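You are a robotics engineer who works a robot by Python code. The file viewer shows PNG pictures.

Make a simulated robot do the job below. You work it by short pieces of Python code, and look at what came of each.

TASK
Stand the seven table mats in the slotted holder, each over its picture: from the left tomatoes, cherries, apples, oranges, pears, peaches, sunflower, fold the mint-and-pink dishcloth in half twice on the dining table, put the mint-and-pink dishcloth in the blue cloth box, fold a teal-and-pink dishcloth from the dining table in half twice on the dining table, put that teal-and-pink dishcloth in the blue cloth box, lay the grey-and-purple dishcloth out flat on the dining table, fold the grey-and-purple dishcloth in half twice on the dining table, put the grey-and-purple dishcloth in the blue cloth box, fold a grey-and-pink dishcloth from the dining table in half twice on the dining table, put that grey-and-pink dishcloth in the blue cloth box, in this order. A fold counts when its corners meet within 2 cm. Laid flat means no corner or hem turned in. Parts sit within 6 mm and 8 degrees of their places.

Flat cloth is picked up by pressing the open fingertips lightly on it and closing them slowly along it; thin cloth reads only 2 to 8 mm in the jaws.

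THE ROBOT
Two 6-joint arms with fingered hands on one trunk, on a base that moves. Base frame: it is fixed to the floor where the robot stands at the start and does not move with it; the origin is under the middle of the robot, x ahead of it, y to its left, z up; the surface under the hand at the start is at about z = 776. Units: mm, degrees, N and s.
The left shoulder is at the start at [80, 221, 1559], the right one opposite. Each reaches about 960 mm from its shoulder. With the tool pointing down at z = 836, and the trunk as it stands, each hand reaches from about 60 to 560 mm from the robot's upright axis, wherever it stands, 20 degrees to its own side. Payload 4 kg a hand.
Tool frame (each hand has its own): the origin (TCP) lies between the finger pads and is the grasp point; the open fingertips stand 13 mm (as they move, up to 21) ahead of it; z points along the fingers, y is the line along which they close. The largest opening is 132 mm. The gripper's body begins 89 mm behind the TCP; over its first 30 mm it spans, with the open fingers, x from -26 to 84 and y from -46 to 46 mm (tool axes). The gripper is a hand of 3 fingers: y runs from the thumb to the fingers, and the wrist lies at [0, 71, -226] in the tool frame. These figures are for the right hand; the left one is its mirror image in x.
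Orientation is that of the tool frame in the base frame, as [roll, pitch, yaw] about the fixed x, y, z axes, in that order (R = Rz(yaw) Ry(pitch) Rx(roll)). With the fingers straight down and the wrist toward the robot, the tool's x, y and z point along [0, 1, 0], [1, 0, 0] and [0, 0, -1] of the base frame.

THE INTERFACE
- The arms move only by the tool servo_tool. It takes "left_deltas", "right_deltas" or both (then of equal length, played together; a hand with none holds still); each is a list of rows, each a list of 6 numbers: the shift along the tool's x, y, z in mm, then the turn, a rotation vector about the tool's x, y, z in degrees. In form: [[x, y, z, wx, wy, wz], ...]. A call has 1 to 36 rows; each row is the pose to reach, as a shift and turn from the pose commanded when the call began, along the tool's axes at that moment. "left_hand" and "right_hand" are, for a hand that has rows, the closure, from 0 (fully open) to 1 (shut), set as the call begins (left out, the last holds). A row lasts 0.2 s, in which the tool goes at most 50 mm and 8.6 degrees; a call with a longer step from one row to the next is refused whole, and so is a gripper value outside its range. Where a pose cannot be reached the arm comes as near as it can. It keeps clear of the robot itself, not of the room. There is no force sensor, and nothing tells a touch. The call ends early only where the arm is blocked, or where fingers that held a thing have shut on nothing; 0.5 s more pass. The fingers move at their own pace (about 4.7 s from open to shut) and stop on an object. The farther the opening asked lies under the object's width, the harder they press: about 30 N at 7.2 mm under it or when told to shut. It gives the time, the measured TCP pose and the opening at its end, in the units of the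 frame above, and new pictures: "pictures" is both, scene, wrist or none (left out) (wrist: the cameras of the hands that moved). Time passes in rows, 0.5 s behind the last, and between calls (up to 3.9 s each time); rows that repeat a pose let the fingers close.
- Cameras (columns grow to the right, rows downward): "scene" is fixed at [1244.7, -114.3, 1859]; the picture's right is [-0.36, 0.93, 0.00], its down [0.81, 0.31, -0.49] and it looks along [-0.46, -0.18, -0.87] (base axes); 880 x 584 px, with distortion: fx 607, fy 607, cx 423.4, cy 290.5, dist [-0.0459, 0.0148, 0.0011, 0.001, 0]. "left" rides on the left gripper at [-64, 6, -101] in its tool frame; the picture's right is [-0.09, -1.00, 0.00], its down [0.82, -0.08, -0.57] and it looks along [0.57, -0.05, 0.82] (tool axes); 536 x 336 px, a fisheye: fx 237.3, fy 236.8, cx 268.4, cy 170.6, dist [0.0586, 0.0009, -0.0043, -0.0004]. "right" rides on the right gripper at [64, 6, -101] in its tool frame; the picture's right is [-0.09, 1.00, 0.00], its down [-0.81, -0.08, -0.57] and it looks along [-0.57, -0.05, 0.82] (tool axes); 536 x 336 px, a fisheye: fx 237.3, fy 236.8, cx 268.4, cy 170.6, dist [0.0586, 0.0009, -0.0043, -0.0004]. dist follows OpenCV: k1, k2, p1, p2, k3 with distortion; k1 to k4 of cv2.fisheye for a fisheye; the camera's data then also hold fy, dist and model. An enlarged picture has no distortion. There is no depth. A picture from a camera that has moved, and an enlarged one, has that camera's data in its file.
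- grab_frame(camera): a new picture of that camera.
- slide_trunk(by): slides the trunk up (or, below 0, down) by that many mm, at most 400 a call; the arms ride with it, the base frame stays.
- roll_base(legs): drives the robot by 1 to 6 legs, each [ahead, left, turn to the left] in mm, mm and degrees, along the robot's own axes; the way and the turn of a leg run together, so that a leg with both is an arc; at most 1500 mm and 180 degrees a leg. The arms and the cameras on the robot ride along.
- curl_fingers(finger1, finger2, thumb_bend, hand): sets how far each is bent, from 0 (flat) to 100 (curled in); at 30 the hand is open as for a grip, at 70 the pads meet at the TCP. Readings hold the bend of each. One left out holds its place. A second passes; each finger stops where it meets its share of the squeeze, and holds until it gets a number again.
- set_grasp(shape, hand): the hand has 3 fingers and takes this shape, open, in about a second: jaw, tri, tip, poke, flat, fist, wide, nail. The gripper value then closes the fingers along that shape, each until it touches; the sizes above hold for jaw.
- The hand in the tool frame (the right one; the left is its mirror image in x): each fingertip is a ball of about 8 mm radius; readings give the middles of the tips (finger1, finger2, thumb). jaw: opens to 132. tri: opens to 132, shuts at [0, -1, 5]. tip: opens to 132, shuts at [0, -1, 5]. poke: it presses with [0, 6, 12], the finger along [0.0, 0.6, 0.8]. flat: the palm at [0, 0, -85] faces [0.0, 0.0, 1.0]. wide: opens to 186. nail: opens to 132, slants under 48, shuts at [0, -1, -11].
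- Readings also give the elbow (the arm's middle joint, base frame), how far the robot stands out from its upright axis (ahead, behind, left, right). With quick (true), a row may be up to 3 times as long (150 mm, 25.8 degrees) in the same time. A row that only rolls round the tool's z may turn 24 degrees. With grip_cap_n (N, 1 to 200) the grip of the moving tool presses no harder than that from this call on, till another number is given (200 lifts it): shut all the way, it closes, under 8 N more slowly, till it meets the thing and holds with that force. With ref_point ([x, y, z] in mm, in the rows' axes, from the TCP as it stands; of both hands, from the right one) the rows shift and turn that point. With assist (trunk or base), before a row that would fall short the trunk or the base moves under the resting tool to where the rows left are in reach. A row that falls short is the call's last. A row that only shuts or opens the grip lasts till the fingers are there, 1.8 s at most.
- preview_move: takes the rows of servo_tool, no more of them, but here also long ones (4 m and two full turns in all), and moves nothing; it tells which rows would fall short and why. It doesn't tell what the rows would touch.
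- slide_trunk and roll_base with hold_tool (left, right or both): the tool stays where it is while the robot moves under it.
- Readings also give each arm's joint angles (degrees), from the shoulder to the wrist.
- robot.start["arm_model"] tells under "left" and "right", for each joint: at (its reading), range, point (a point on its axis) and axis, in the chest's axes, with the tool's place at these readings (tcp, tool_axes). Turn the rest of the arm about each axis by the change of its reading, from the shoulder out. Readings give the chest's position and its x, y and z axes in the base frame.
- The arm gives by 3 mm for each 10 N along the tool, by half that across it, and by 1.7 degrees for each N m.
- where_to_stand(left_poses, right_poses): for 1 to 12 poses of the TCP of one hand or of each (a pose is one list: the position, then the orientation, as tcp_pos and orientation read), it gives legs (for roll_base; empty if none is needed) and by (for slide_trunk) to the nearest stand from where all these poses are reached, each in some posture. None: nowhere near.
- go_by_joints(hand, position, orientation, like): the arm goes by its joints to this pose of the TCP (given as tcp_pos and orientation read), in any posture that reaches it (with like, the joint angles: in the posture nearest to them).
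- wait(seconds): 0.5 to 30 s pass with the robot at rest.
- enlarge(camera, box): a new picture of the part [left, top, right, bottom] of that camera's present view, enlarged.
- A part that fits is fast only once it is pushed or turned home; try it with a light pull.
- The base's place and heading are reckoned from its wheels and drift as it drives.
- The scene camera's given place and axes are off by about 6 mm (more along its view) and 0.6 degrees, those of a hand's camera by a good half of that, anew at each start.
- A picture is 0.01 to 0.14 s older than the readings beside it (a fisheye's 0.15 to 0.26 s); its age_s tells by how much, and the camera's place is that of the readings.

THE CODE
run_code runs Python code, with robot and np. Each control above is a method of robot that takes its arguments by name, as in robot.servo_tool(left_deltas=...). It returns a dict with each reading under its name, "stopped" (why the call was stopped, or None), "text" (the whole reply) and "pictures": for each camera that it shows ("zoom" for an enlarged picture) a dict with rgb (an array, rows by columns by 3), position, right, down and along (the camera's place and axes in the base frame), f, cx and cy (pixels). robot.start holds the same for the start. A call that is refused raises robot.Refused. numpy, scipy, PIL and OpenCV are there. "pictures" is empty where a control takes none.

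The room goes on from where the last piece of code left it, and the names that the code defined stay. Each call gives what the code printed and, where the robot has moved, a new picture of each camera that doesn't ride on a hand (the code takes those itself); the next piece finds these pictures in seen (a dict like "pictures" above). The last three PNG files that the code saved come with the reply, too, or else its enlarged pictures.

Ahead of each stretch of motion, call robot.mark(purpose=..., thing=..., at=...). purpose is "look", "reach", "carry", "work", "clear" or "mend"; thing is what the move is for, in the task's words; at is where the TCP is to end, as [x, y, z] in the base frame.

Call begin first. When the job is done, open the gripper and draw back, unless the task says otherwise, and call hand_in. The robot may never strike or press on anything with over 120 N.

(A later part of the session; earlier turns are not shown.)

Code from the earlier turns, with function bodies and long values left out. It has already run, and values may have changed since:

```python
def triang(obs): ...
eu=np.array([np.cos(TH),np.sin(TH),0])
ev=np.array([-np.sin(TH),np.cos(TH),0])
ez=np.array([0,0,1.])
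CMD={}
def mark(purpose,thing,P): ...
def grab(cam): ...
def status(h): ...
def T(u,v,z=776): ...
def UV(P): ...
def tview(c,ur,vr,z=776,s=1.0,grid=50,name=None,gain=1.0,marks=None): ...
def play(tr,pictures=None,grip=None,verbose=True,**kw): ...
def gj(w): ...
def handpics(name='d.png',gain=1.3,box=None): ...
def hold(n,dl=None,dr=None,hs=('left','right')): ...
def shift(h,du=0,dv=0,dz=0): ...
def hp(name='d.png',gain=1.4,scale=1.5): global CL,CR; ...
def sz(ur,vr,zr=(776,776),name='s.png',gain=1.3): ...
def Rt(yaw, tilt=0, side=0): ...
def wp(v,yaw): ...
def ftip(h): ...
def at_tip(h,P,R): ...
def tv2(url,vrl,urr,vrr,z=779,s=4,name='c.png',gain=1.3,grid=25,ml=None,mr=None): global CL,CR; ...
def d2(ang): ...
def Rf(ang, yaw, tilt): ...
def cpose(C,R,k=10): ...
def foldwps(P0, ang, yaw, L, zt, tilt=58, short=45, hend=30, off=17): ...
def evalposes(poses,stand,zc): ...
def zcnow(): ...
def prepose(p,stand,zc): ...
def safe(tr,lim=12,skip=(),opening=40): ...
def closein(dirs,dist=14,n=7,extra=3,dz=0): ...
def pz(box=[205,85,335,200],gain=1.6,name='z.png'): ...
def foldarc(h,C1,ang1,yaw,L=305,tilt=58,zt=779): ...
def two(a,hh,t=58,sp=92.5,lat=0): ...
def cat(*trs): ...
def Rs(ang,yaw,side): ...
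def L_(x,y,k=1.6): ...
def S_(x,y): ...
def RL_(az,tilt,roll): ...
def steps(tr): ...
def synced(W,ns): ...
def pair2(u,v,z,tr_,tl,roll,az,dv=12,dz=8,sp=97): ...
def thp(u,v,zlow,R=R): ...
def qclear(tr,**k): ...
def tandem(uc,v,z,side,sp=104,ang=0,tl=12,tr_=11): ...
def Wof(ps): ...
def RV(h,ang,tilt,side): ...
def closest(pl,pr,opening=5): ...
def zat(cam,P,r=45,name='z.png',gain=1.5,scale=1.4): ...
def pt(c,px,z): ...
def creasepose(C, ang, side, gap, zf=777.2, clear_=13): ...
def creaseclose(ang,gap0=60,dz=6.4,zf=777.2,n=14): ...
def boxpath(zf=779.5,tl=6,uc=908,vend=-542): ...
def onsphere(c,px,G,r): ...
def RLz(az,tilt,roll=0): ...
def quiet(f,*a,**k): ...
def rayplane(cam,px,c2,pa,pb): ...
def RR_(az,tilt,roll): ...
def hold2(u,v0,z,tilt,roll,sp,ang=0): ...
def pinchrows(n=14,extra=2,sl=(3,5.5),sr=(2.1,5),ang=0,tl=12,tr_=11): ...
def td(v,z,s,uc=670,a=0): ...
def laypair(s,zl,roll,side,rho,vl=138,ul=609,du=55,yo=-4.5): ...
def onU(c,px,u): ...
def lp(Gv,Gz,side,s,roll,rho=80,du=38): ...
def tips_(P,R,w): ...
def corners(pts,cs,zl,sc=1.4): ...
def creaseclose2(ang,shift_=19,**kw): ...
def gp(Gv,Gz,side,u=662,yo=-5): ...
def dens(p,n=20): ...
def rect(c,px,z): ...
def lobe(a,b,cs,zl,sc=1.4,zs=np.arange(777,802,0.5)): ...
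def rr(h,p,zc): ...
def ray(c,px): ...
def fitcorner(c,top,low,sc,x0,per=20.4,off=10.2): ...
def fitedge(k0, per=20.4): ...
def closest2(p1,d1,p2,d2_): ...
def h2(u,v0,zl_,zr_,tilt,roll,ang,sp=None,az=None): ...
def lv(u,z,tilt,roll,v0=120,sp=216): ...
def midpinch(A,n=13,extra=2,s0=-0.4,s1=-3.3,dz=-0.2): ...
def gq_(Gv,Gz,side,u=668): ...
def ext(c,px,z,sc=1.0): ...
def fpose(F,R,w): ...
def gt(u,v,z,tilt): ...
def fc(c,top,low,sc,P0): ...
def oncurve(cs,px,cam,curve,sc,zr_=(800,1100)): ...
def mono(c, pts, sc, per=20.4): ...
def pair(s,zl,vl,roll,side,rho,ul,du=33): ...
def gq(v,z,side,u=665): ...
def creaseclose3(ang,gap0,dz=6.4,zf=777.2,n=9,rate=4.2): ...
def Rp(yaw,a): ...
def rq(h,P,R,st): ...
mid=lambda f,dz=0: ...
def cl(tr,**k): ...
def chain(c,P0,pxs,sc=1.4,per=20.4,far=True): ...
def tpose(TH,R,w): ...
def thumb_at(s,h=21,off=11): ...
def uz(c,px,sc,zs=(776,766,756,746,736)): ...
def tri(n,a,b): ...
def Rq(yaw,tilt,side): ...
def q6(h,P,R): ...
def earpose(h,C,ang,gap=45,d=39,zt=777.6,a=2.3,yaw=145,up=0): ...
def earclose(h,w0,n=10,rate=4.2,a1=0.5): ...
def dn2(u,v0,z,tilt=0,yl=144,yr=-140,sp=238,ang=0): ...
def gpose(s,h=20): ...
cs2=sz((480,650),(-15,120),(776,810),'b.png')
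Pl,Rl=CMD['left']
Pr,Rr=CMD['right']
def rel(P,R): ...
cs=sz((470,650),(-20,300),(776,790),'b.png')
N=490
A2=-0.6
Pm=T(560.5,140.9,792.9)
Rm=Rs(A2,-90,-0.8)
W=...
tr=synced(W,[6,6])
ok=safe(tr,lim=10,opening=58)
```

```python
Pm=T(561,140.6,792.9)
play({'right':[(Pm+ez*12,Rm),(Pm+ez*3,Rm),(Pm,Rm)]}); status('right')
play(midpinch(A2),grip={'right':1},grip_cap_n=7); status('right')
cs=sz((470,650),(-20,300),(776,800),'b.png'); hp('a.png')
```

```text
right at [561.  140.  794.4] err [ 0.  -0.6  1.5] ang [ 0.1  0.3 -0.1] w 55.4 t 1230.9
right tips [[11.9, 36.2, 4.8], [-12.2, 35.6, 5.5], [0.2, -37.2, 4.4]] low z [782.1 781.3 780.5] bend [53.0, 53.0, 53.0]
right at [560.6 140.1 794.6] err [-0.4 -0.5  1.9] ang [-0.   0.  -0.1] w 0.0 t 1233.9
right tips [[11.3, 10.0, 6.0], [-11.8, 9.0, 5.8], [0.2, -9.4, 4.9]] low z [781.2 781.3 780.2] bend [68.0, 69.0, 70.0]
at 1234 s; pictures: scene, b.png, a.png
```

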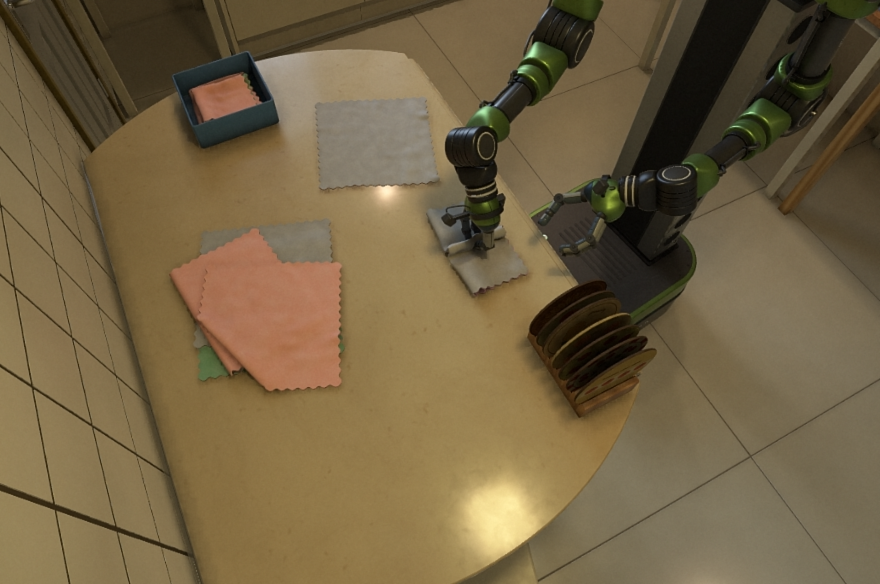

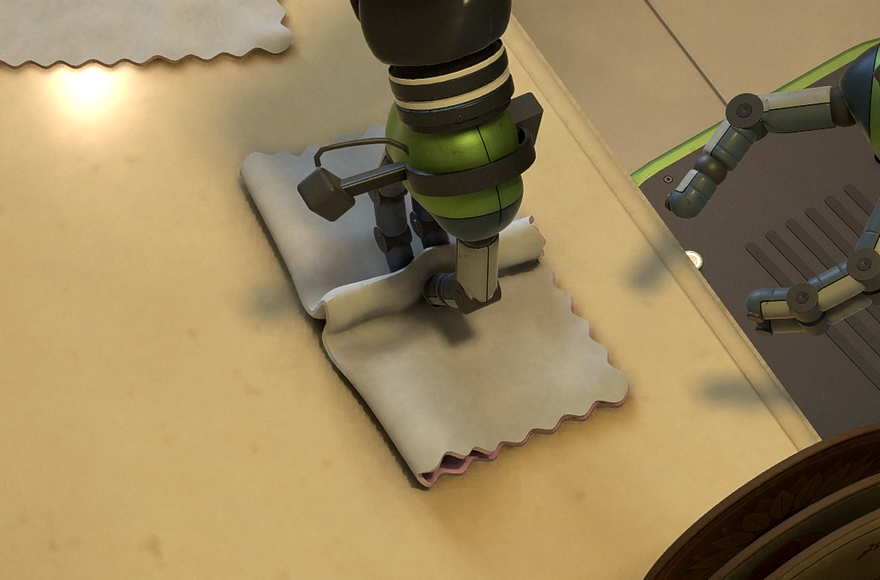

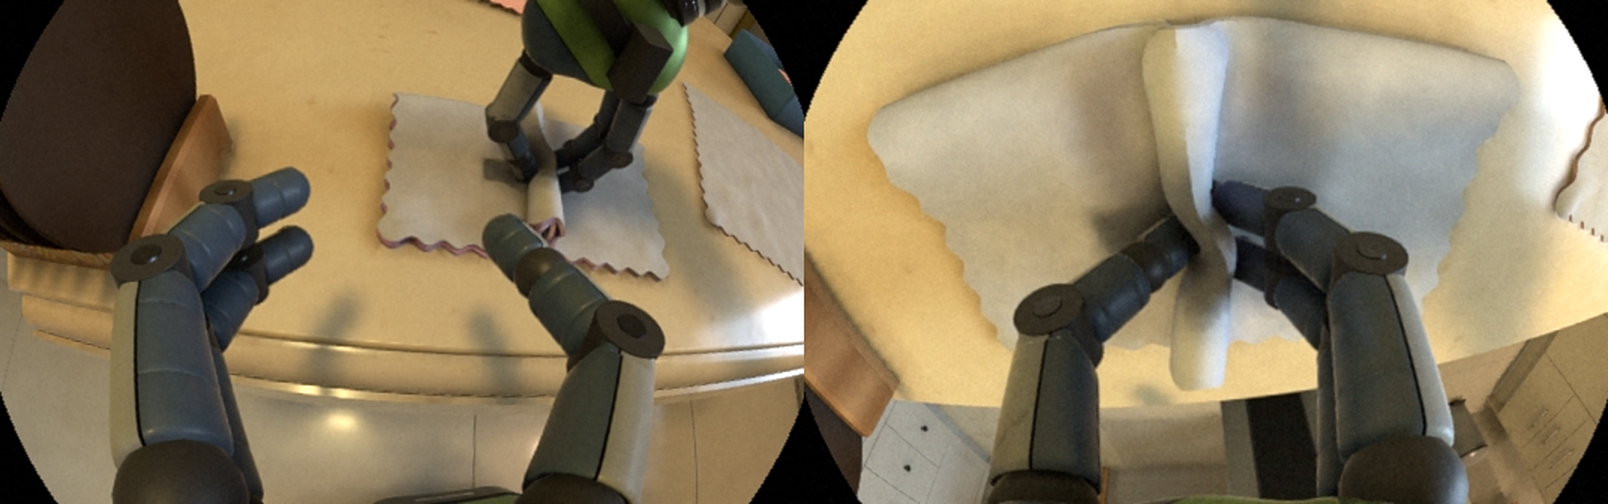

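```python
W={'right':[(T(561,140.6,860),Rs(-0.3,-90,-1.5)),(T(561,140.6,925),Rs(0,-90,0)),(T(561,140.6,944),Rs(0,-90,0))],'left':[(T(448,235,873),RL_(0,62,0)),(T(452,175,864),RL_(0,62,0)),(T(N-24,148,860),RL_(0,62,0))]}
tr=synced(W,[3,3,3]); ok=safe(tr,lim=10,opening=60); print(ok)
if ok:
    mark('work','grey-and-purple dishcloth',T(561,140.6,944)); play(tr,grip_cap_n=12)
```

```text
clear: {'col left': 18, 'table right': 50}
True
right at [560.5 140.1 944.5] err [-0.5 -0.5  0.5] ang [-0.1 -0.  -0. ] w 0.0 t 1236.1
left at [465.3 148.7 860.1] err [-0.7  0.7  0.1] ang [-0.1  0.1 -0. ] w 59.8 t 1236.1
at 1236 s; pictures: scene
```

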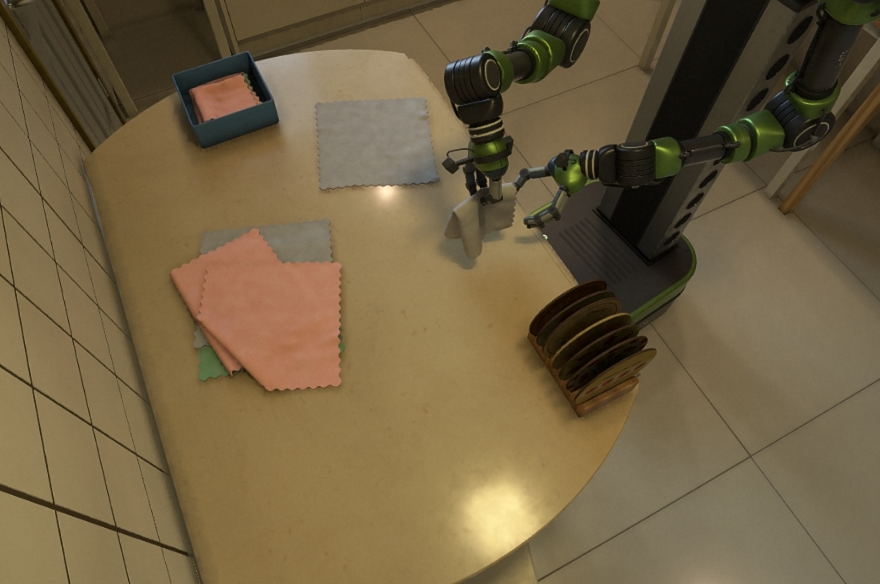

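```python
hp('a.png'); zl=zat('left',T(495,142,860),r=85,name='b.png',gain=1.4)
cs=sz((480,640),(110,180),(790,960),'c.png')
```

```text
at 1237 s; pictures: a.png, b.png, c.png
```

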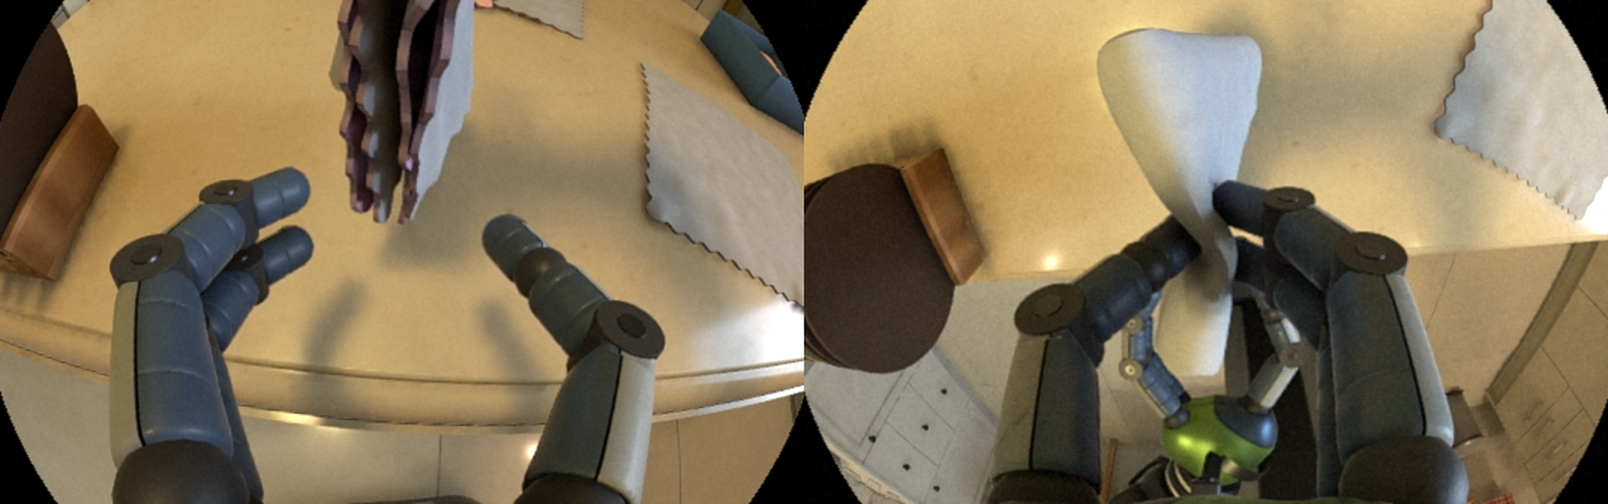

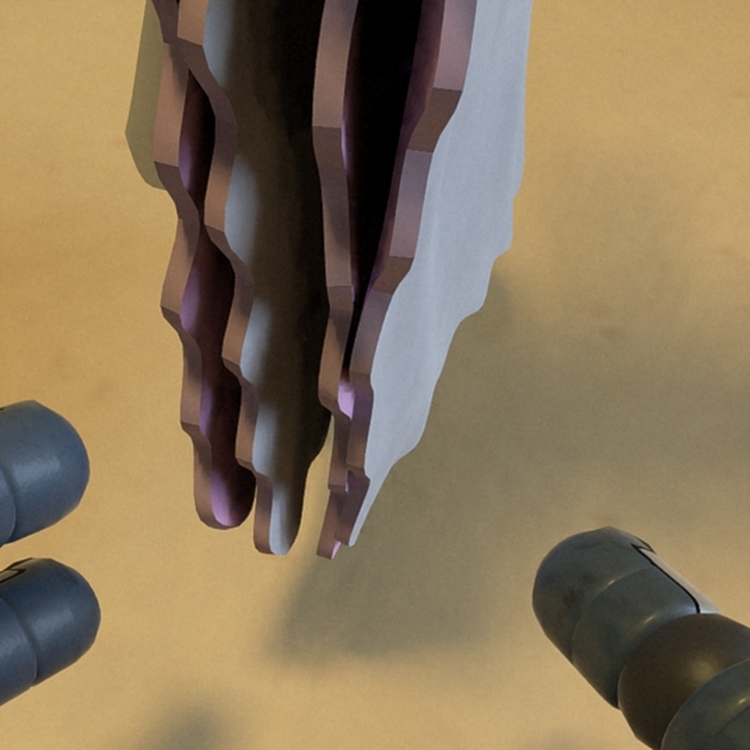

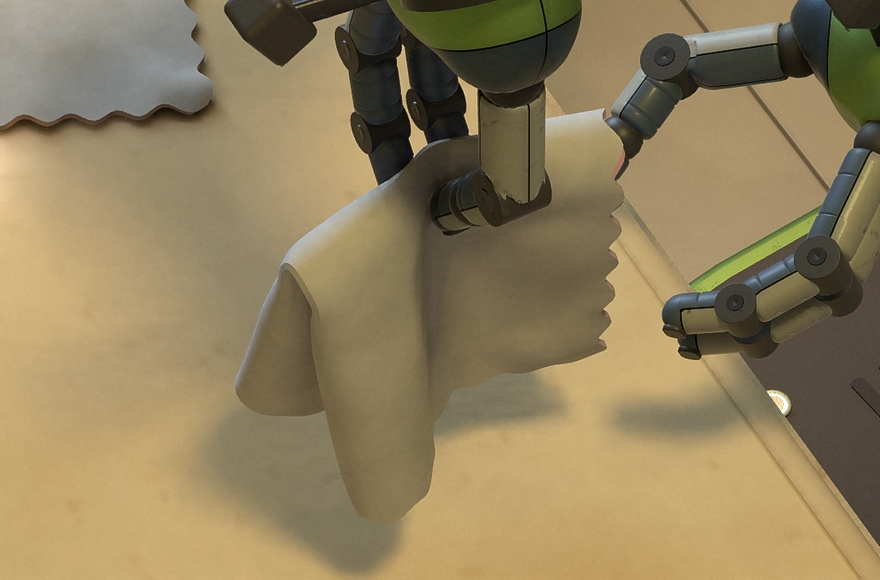

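```python
for a,b in [((205,508),(605,348)),((189,428),(609,320)),((170,310),(613,288)),((165,165),(616,256))]:
    P,res=triang([(zl,(a[0]/1.4,a[1]/1.4)),(cs,b)]); print(UV(P).round(1),np.round(res,1))
for px in [(218,528),(275,553),(328,558),(348,545)]:
    print(px,onU(zl,np.array(px)/1.4,508).round(1))
for px in [(165,165),(213,228),(327,127),(446,90),(340,288),(400,258)]:
    print(px,onU(zl,np.array(px)/1.4,497).round(1))
```

```text
[492.4 168.2 834.9] [1.8 1.8]
[493.6 169.3 854.5] [1.1 1.1]
[495.2 170.3 876.2] [0.5 0.5]
[496.5 169.6 895.8] [0.6 0.6]
(218, 528) [508.  166.7 806.9]
(275, 553) [508.  154.9 799.2]
(328, 558) [508.  143.5 798.9]
(348, 545) [508.  139.8 804.7]
(165, 165) [497.  169.1 895.7]
(213, 228) [497.  164.1 888.2]
(327, 127) [497.  151.7 902.2]
(446, 90) [497.  140.1 907.4]
(340, 288) [497.  148.3 881.2]
(400, 258) [497.  141.5 886.6]
at 1237 s; pictures: none, as the robot has not moved
```

```python
G=(T(515,152,858),RL_(0,62,0))
tr=synced({'left':[G]},[4]); t2=dict(left=tr['left'],right=[CMD['right']]*len(tr['left']))
if safe(t2,lim=8,opening=60):
    mark('reach','grey-and-purple dishcloth',G[0]); play(tr)
    play({'left':[G]*12},grip={'left':1},grip_cap_n=12); status('left')
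zl=zat('left',G[0],r=85,name='b.png',gain=1.4); cs=sz((480,640),(110,180),(790,960),'c.png')
```

```text
clear: {'col left': 54}
left at [513.9 152.2 857.7] err [-1.1  0.2 -0.3] ang [0.  0.1 0. ] w 59.8 t 1238.6
left at [514.2 152.2 858.3] err [-0.8  0.2  0.3] ang [0.  0.1 0. ] w 0.0 t 1244.0
left tips [[-12.4, 6.7, 6.8], [12.1, 5.4, 7.7], [0.0, -12.9, 5.0]] low z [858.  836.  846.9] bend [70.0, 70.0, 69.0]
at 1244 s; pictures: scene, b.png, c.png
```

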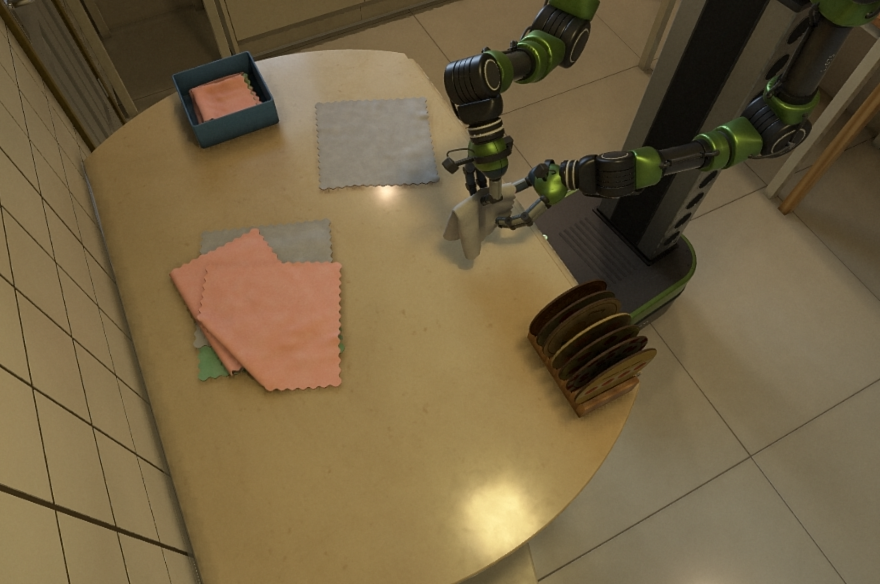

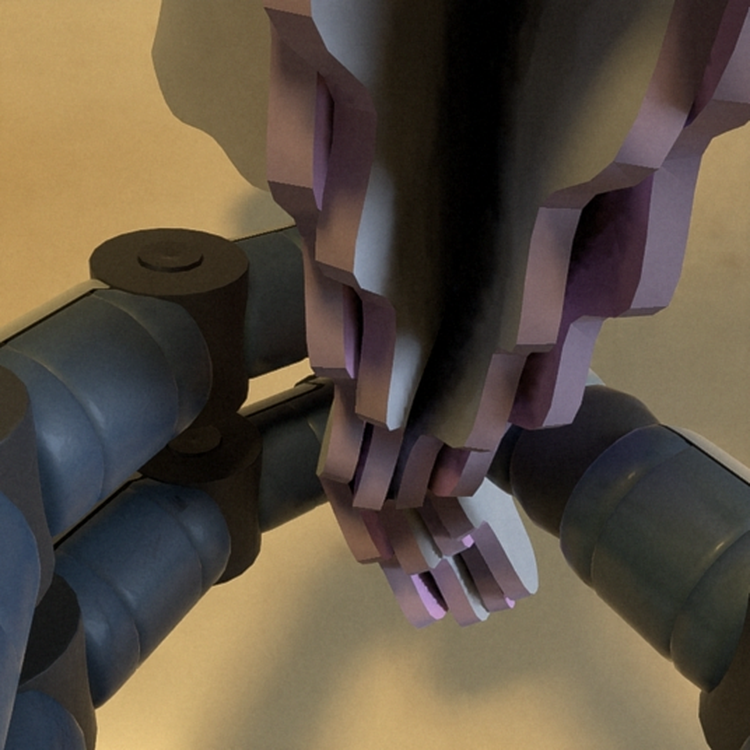

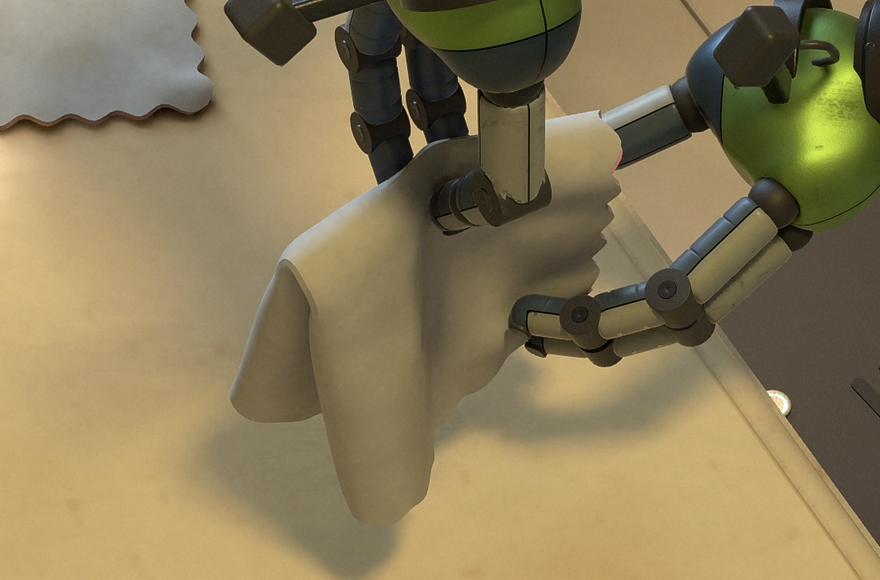

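```python
sh=-119
f2=[pair(25,878,163,18,3,82,644+sh),pair(55,885,182,45,8,77,652+sh),pair(78,868,176,60,10,74,648+sh),pair(88,838,152,65,10,72,637+sh),pair(96,813,130,66,10,71,628+sh)]
tr=synced(Wof(f2),[3,4,3,2,2]); ok=safe(tr,lim=4,opening=10); print(ok)
if ok:
    mark('work','grey-and-purple dishcloth',f2[-1][1][0]); play(tr)
hp('a.png'); cs=sz((470,640),(20,190),(776,830),'c.png')
```

```text
clear: {'col left': 55, 'table left': 10, 'table right': 45, 'arms': 33}
True
left at [508.4 130.  813.5] err [-0.6 -0.   0.5] ang [ 0.2  0.  -0.1] w 0.0 t 1247.3
right at [545.9  53.7 808.1] err [-0.1 -1.1  0.2] ang [-0.   0.1 -0. ] w 0.0 t 1247.3
at 1247 s; pictures: scene, a.png, c.png
```

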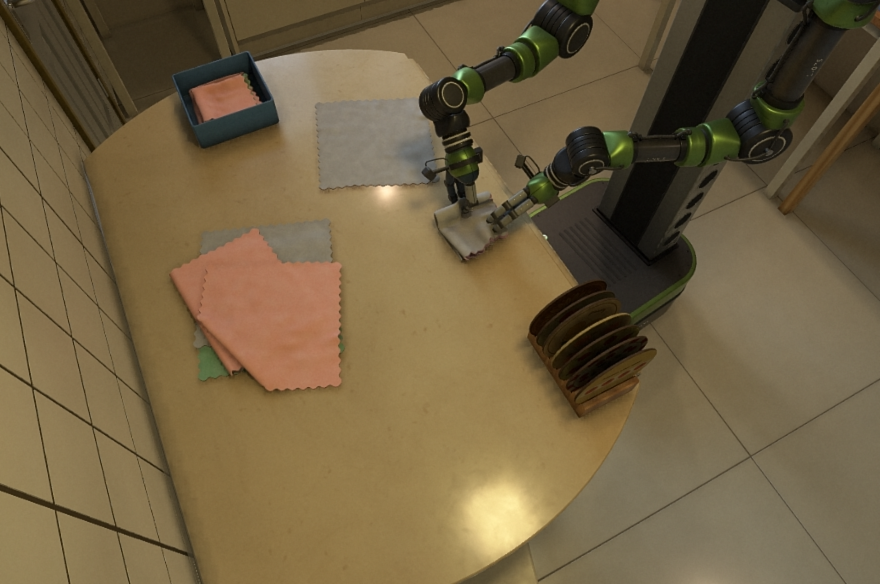

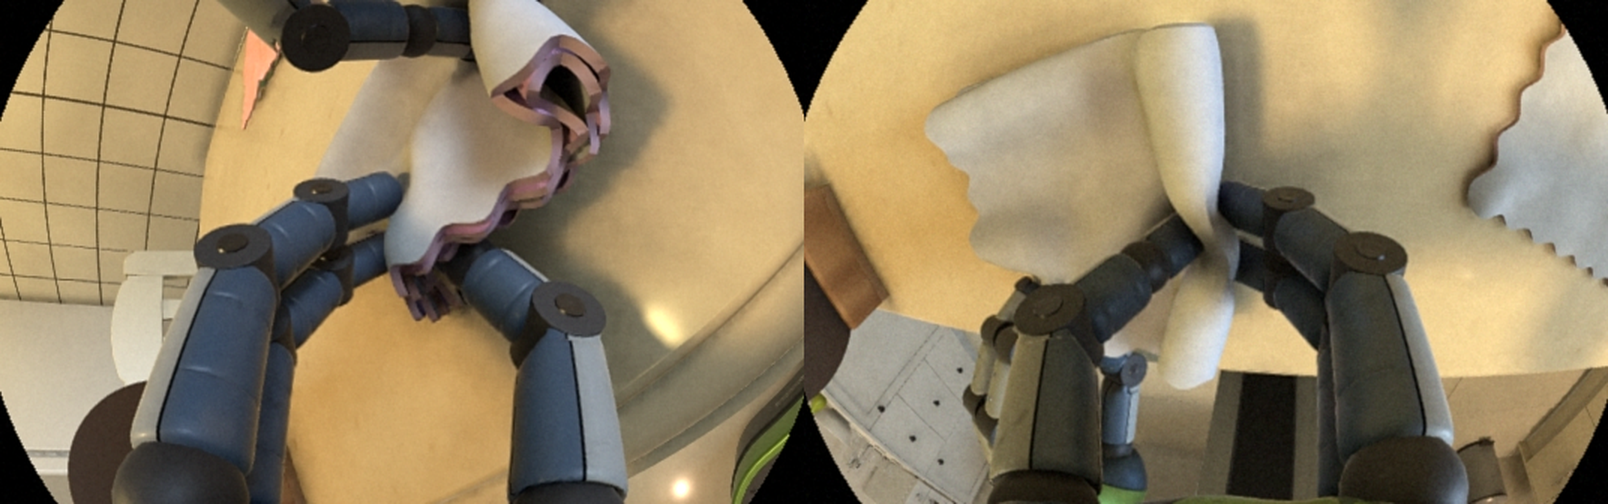

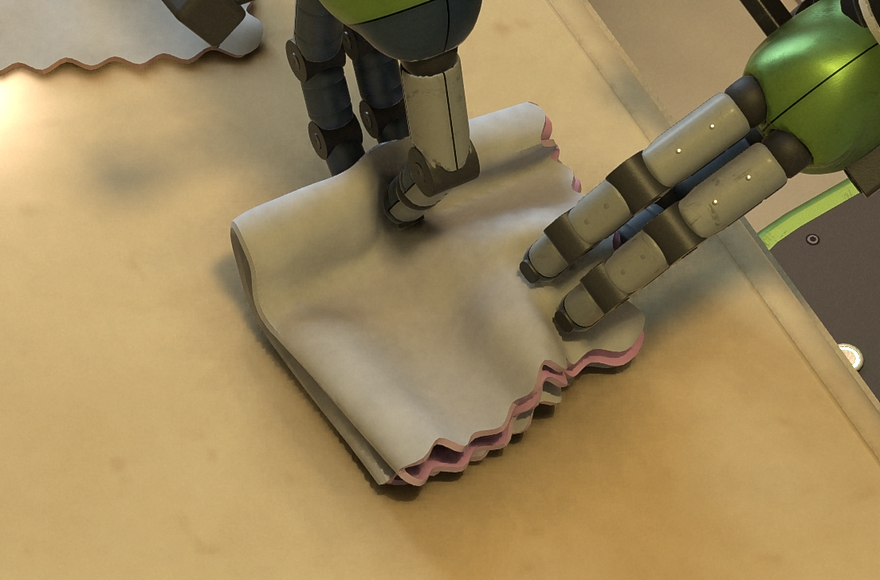

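```python
g=lambda v,z,s: gp(v,z,s,u=665+sh,yo=-3.7)
tr=synced({'right':[g(50,802,24)]},[3]); t2=dict(right=tr['right'],left=[CMD['left']]*len(tr['right']))
if safe(t2,lim=2,opening=10):
    play(tr)
    mark('clear','grey-and-purple dishcloth',g(46,856,8)[0])
    tr=synced({'right':[g(54,812,22),g(54,822,16),g(46,856,8)]},[4,2,2])
    play(tr,grip={'right':gj(34)})
hp('a.png'); cs=sz((470,640),(10,190),(776,830),'c.png')
```

```text
clear: {'table left': 10, 'table right': 30, 'arms': 37}
right at [545.2  43.4 805.3] err [-0.8 -1.2  0.2] ang [ 0.2  0.3 -0.1] w 0.0 t 1248.5
right at [545.9  40.4 860.5] err [-0.1 -1.3  0.1] ang [ 0.2 -0.  -0. ] w 35.5 t 1251.3
at 1251 s; pictures: scene, a.png, c.png
```

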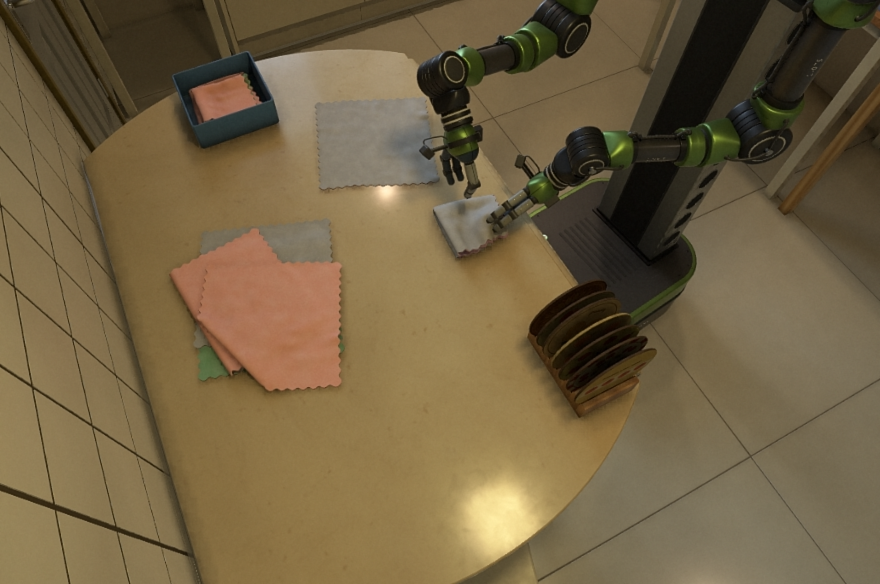

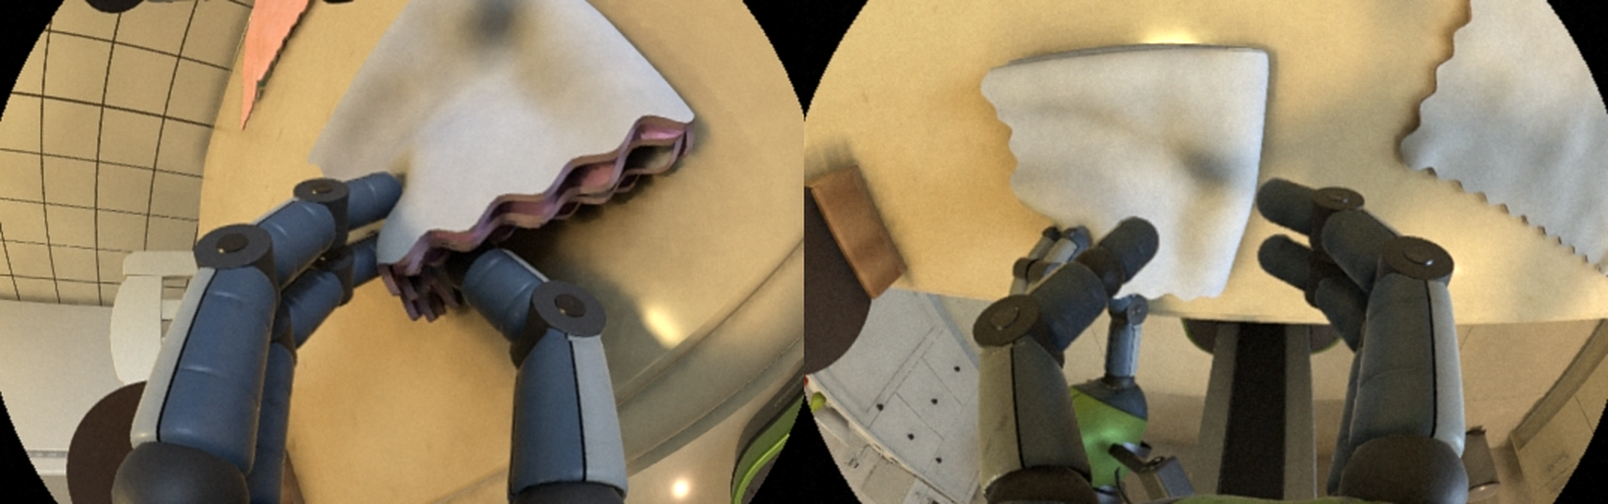

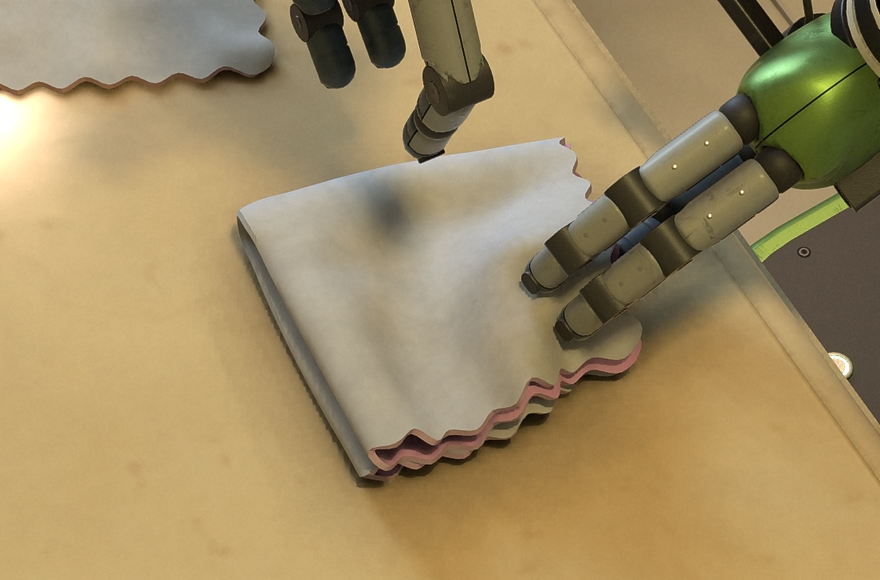

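```python
Pl,Rl=CMD['left']
rows=[(Pl+ez*0.4*(i+1),Rl) for i in range(4)]+[(Pl-eu*d+ez*(2+d*0.06),Rl) for d in (10,22,35,48)]+[(T(445,145,824),Rl),(T(433,165,836),Rl)]
tr={'left':rows}; t2=dict(left=rows,right=[CMD['right']]*len(rows))
if safe(t2,lim=4,opening=24):
    mark('clear','grey-and-purple dishcloth',rows[-1][0]); play(tr,grip={'left':gj(24)})
hp('a.png'); cs=sz((465,545),(110,190),(776,800),'c.png',gain=1.5); zl=zat('left',T(492,160,785),r=55,name='b.png',gain=1.5)
```

```text
clear: {'table left': 10, 'arms': 54}
left at [431.9 164.9 836.2] err [-1.1 -0.1  0.2] ang [ 0.2 -0.1 -0.1] w 25.4 t 1254.4
at 1254 s; pictures: scene, a.png, c.png, b.png
```

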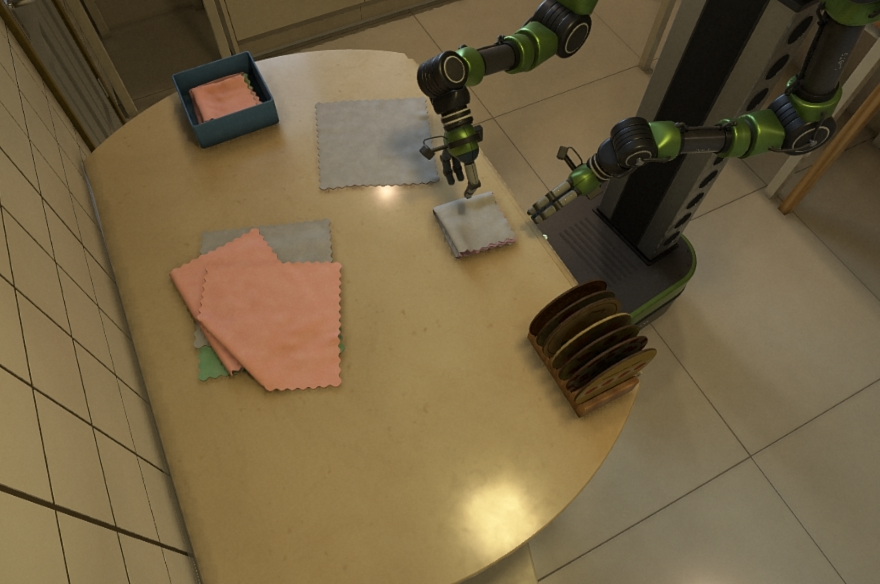

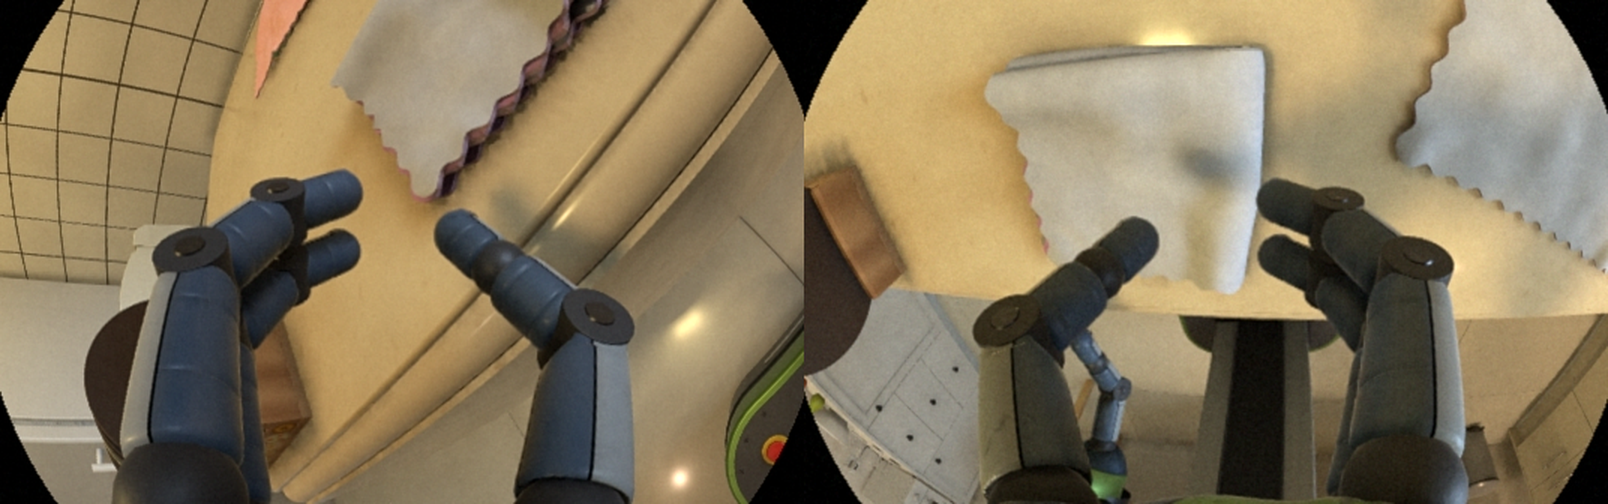

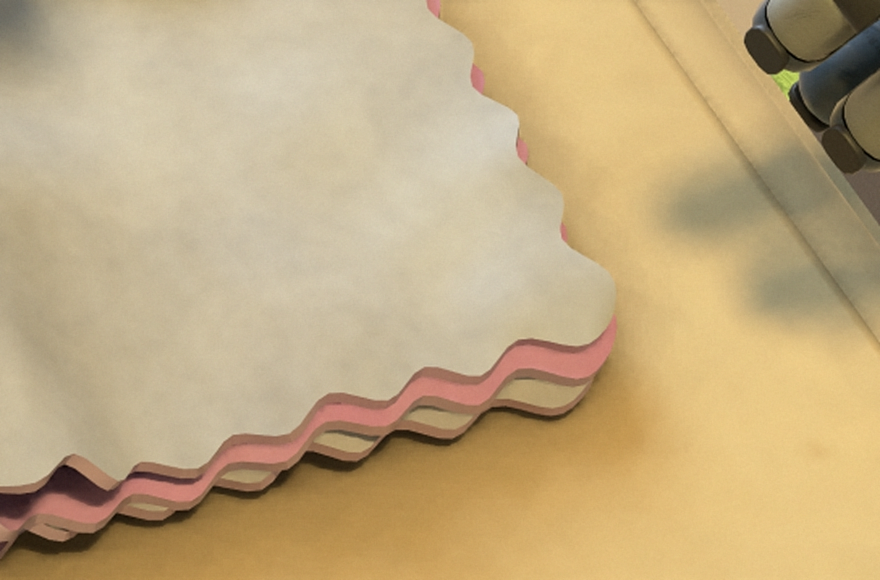

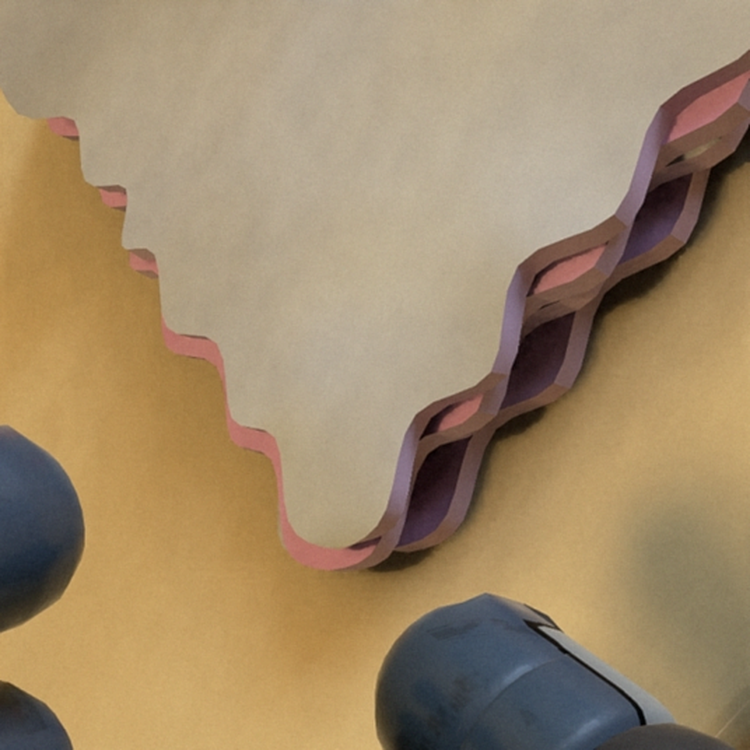

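```python
print('L1',lobe([(565,245),(595,262),(613,285),(615,315),(598,340),(570,346),(525,339)],[(412,420),(395,470),(383,520),(345,548),(305,540),(287,510),(280,445)],cs,zl))
print('L2',lobe([(612,300),(616,322),(612,350),(592,374),(560,378),(520,366)],[(415,480),(395,530),(375,552),(335,568),(298,560),(280,530)],cs,zl))
for z in (782,785): print('L3',z,ext(cs,[(590,385),(575,402),(550,409),(500,399)],z))
for z in (779,780): print('L4',z,ext(zl,[(490,432),(470,470),(455,515),(430,540),(400,548)],z,1.4))
tview(zl,(465,525),(110,185),779,9,grid=10,name='a.png',gain=1.6); tview(cs,(465,525),(110,185),788,9,grid=10,name='b.png',gain=1.4);
```

```text
L1 (array([476. , 173.9, 791.5]), array([472.5, 174.7, 791.5]), np.float64(1.2651096502508632))
L2 (array([475. , 176.9, 785.5]), array([475.7, 180.6, 785.5]), np.float64(2.336100585422927))
L3 782 umin 487.2 (at v 177.0) vmax 179.1
L3 785 umin 488.6 (at v 178.6) vmax 180.7
L4 779 umin 474.9 (at v 162.7) vmax 171.2
L4 780 umin 474.0 (at v 162.3) vmax 170.7
at 1254 s; pictures: a.png, b.png
```

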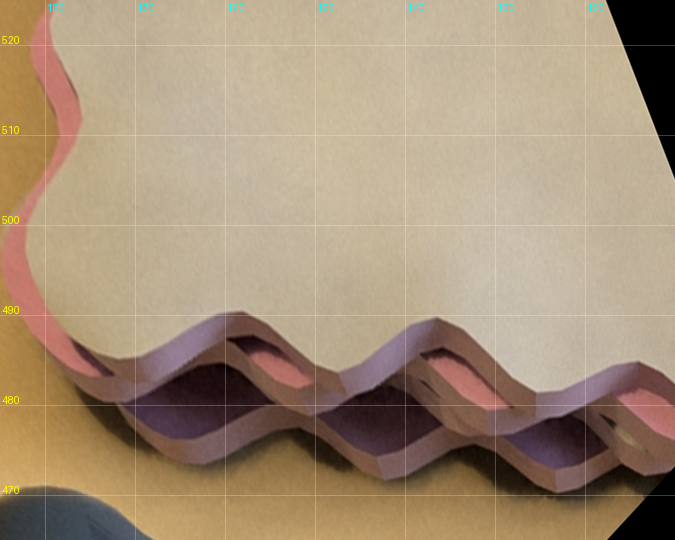

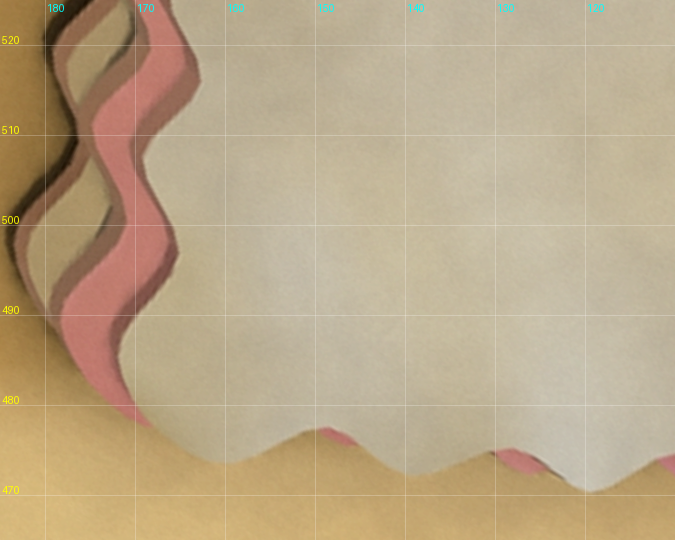

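```python
CR=grab('right'); tview(CR,(450,630),(-10,200),786,4,grid=10,name='a.png',gain=1.1)
cs=sz((455,620),(10,190),(776,800),'b.png'); tview(cs,(450,630),(-10,200),796,4,grid=10,name='c.png',gain=1.2)
print(UV(CR['position']))
```

```text
[610.7  21.6 962.8]
at 1254 s; pictures: a.png, b.png, c.png
```

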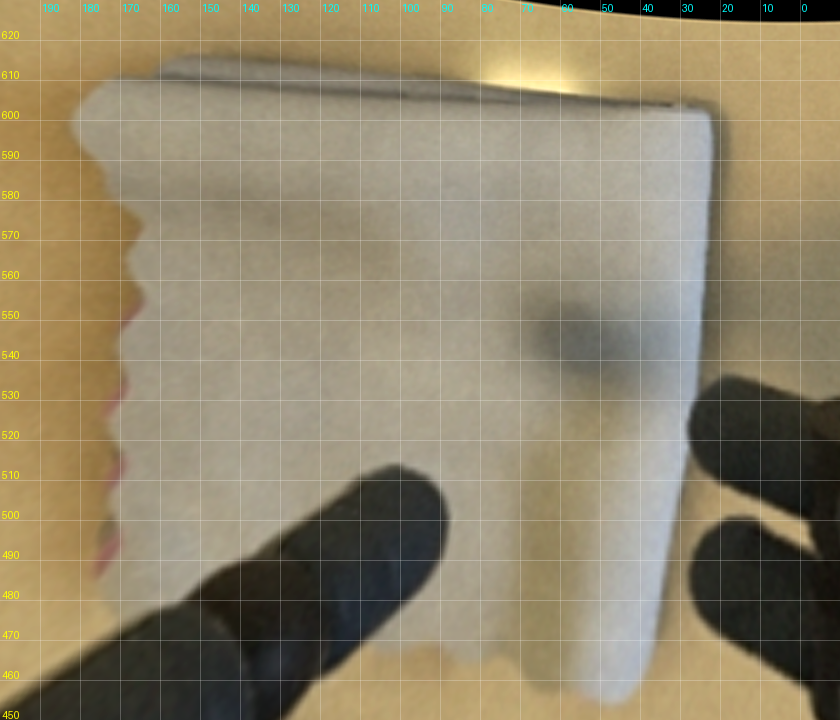

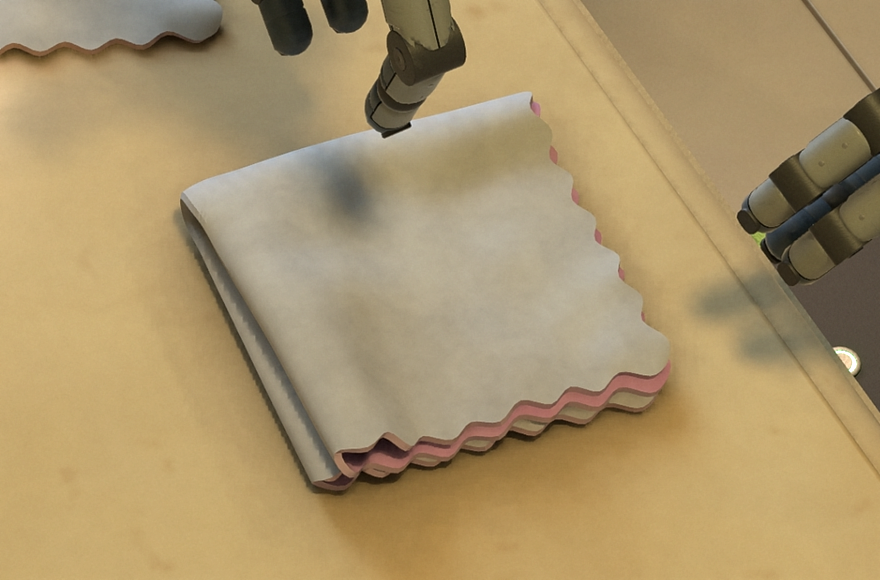

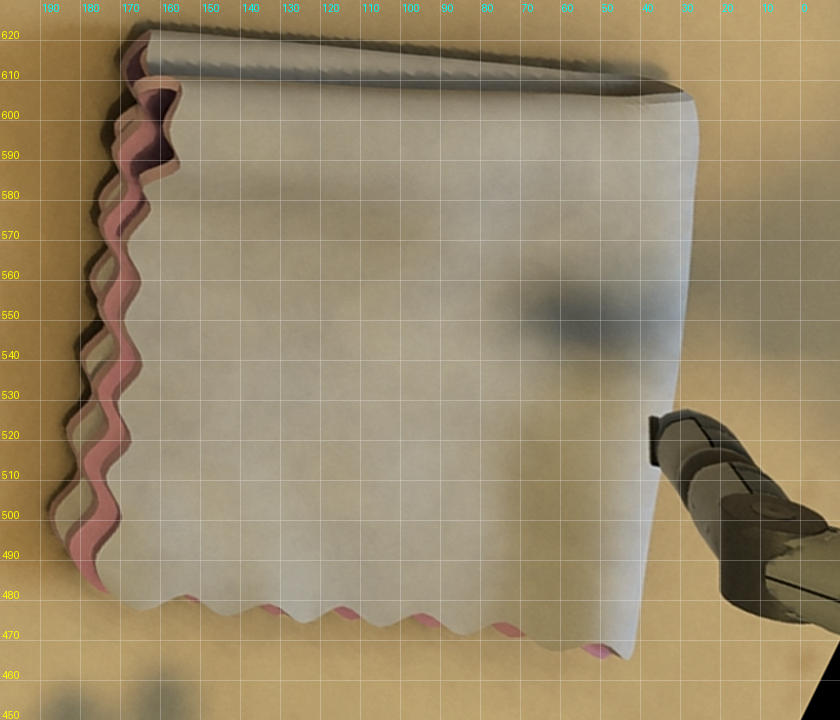

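```python
A3=-6; pc=creasepose((538,26.5),A3,8.0,48,clear_=14); print(UV(pc[0]),tips_(*pc,31))
W={'right':[(pc[0]+ez*30,pc[1]),(pc[0]+ez*6,pc[1]),pc],'left':[(T(432,200,870),RL_(0,60,55)),(T(432,215,885),RL_(0,59,50)),(T(432,220,890),RL_(0,58,48))]}
tr=synced(W,[2,2,1]); ok=safe(tr,lim=4,opening=31); print(ok)
if ok:
    mark('reach','grey-and-purple dishcloth',pc[0]); play(tr,grip={'right':gj(31)}); status('right')
    zr=zat('right',pc[0],r=80,name='a.png',gain=1.2); cs=sz((455,620),(10,190),(776,800),'b.png')
```

```text
[538.9  35.  793.4] [array([548.5,  11.3, 785.2]), array([524.6,  13.8, 785.2]), array([541.5,  59.7, 792.9])]
clear: {'col left': 39, 'table right': 32}
True
right at [538.9  33.8 794. ] err [-0.  -1.2  0.6] ang [ 0.   0.3 -0.2] w 31.2 t 1256.2
left at [431.5 220.1 890.2] err [-0.5  0.1  0.2] ang [-0.1 -0.1 -0. ] w 25.4 t 1256.2
right tips [[12.8, 22.4, 4.9], [-12.5, 24.4, 4.7], [0.2, -25.3, 4.3]] low z [778.1 777.9 784.3] bend [61.0, 61.0, 60.0]
at 1256 s; pictures: scene, a.png, b.png
```

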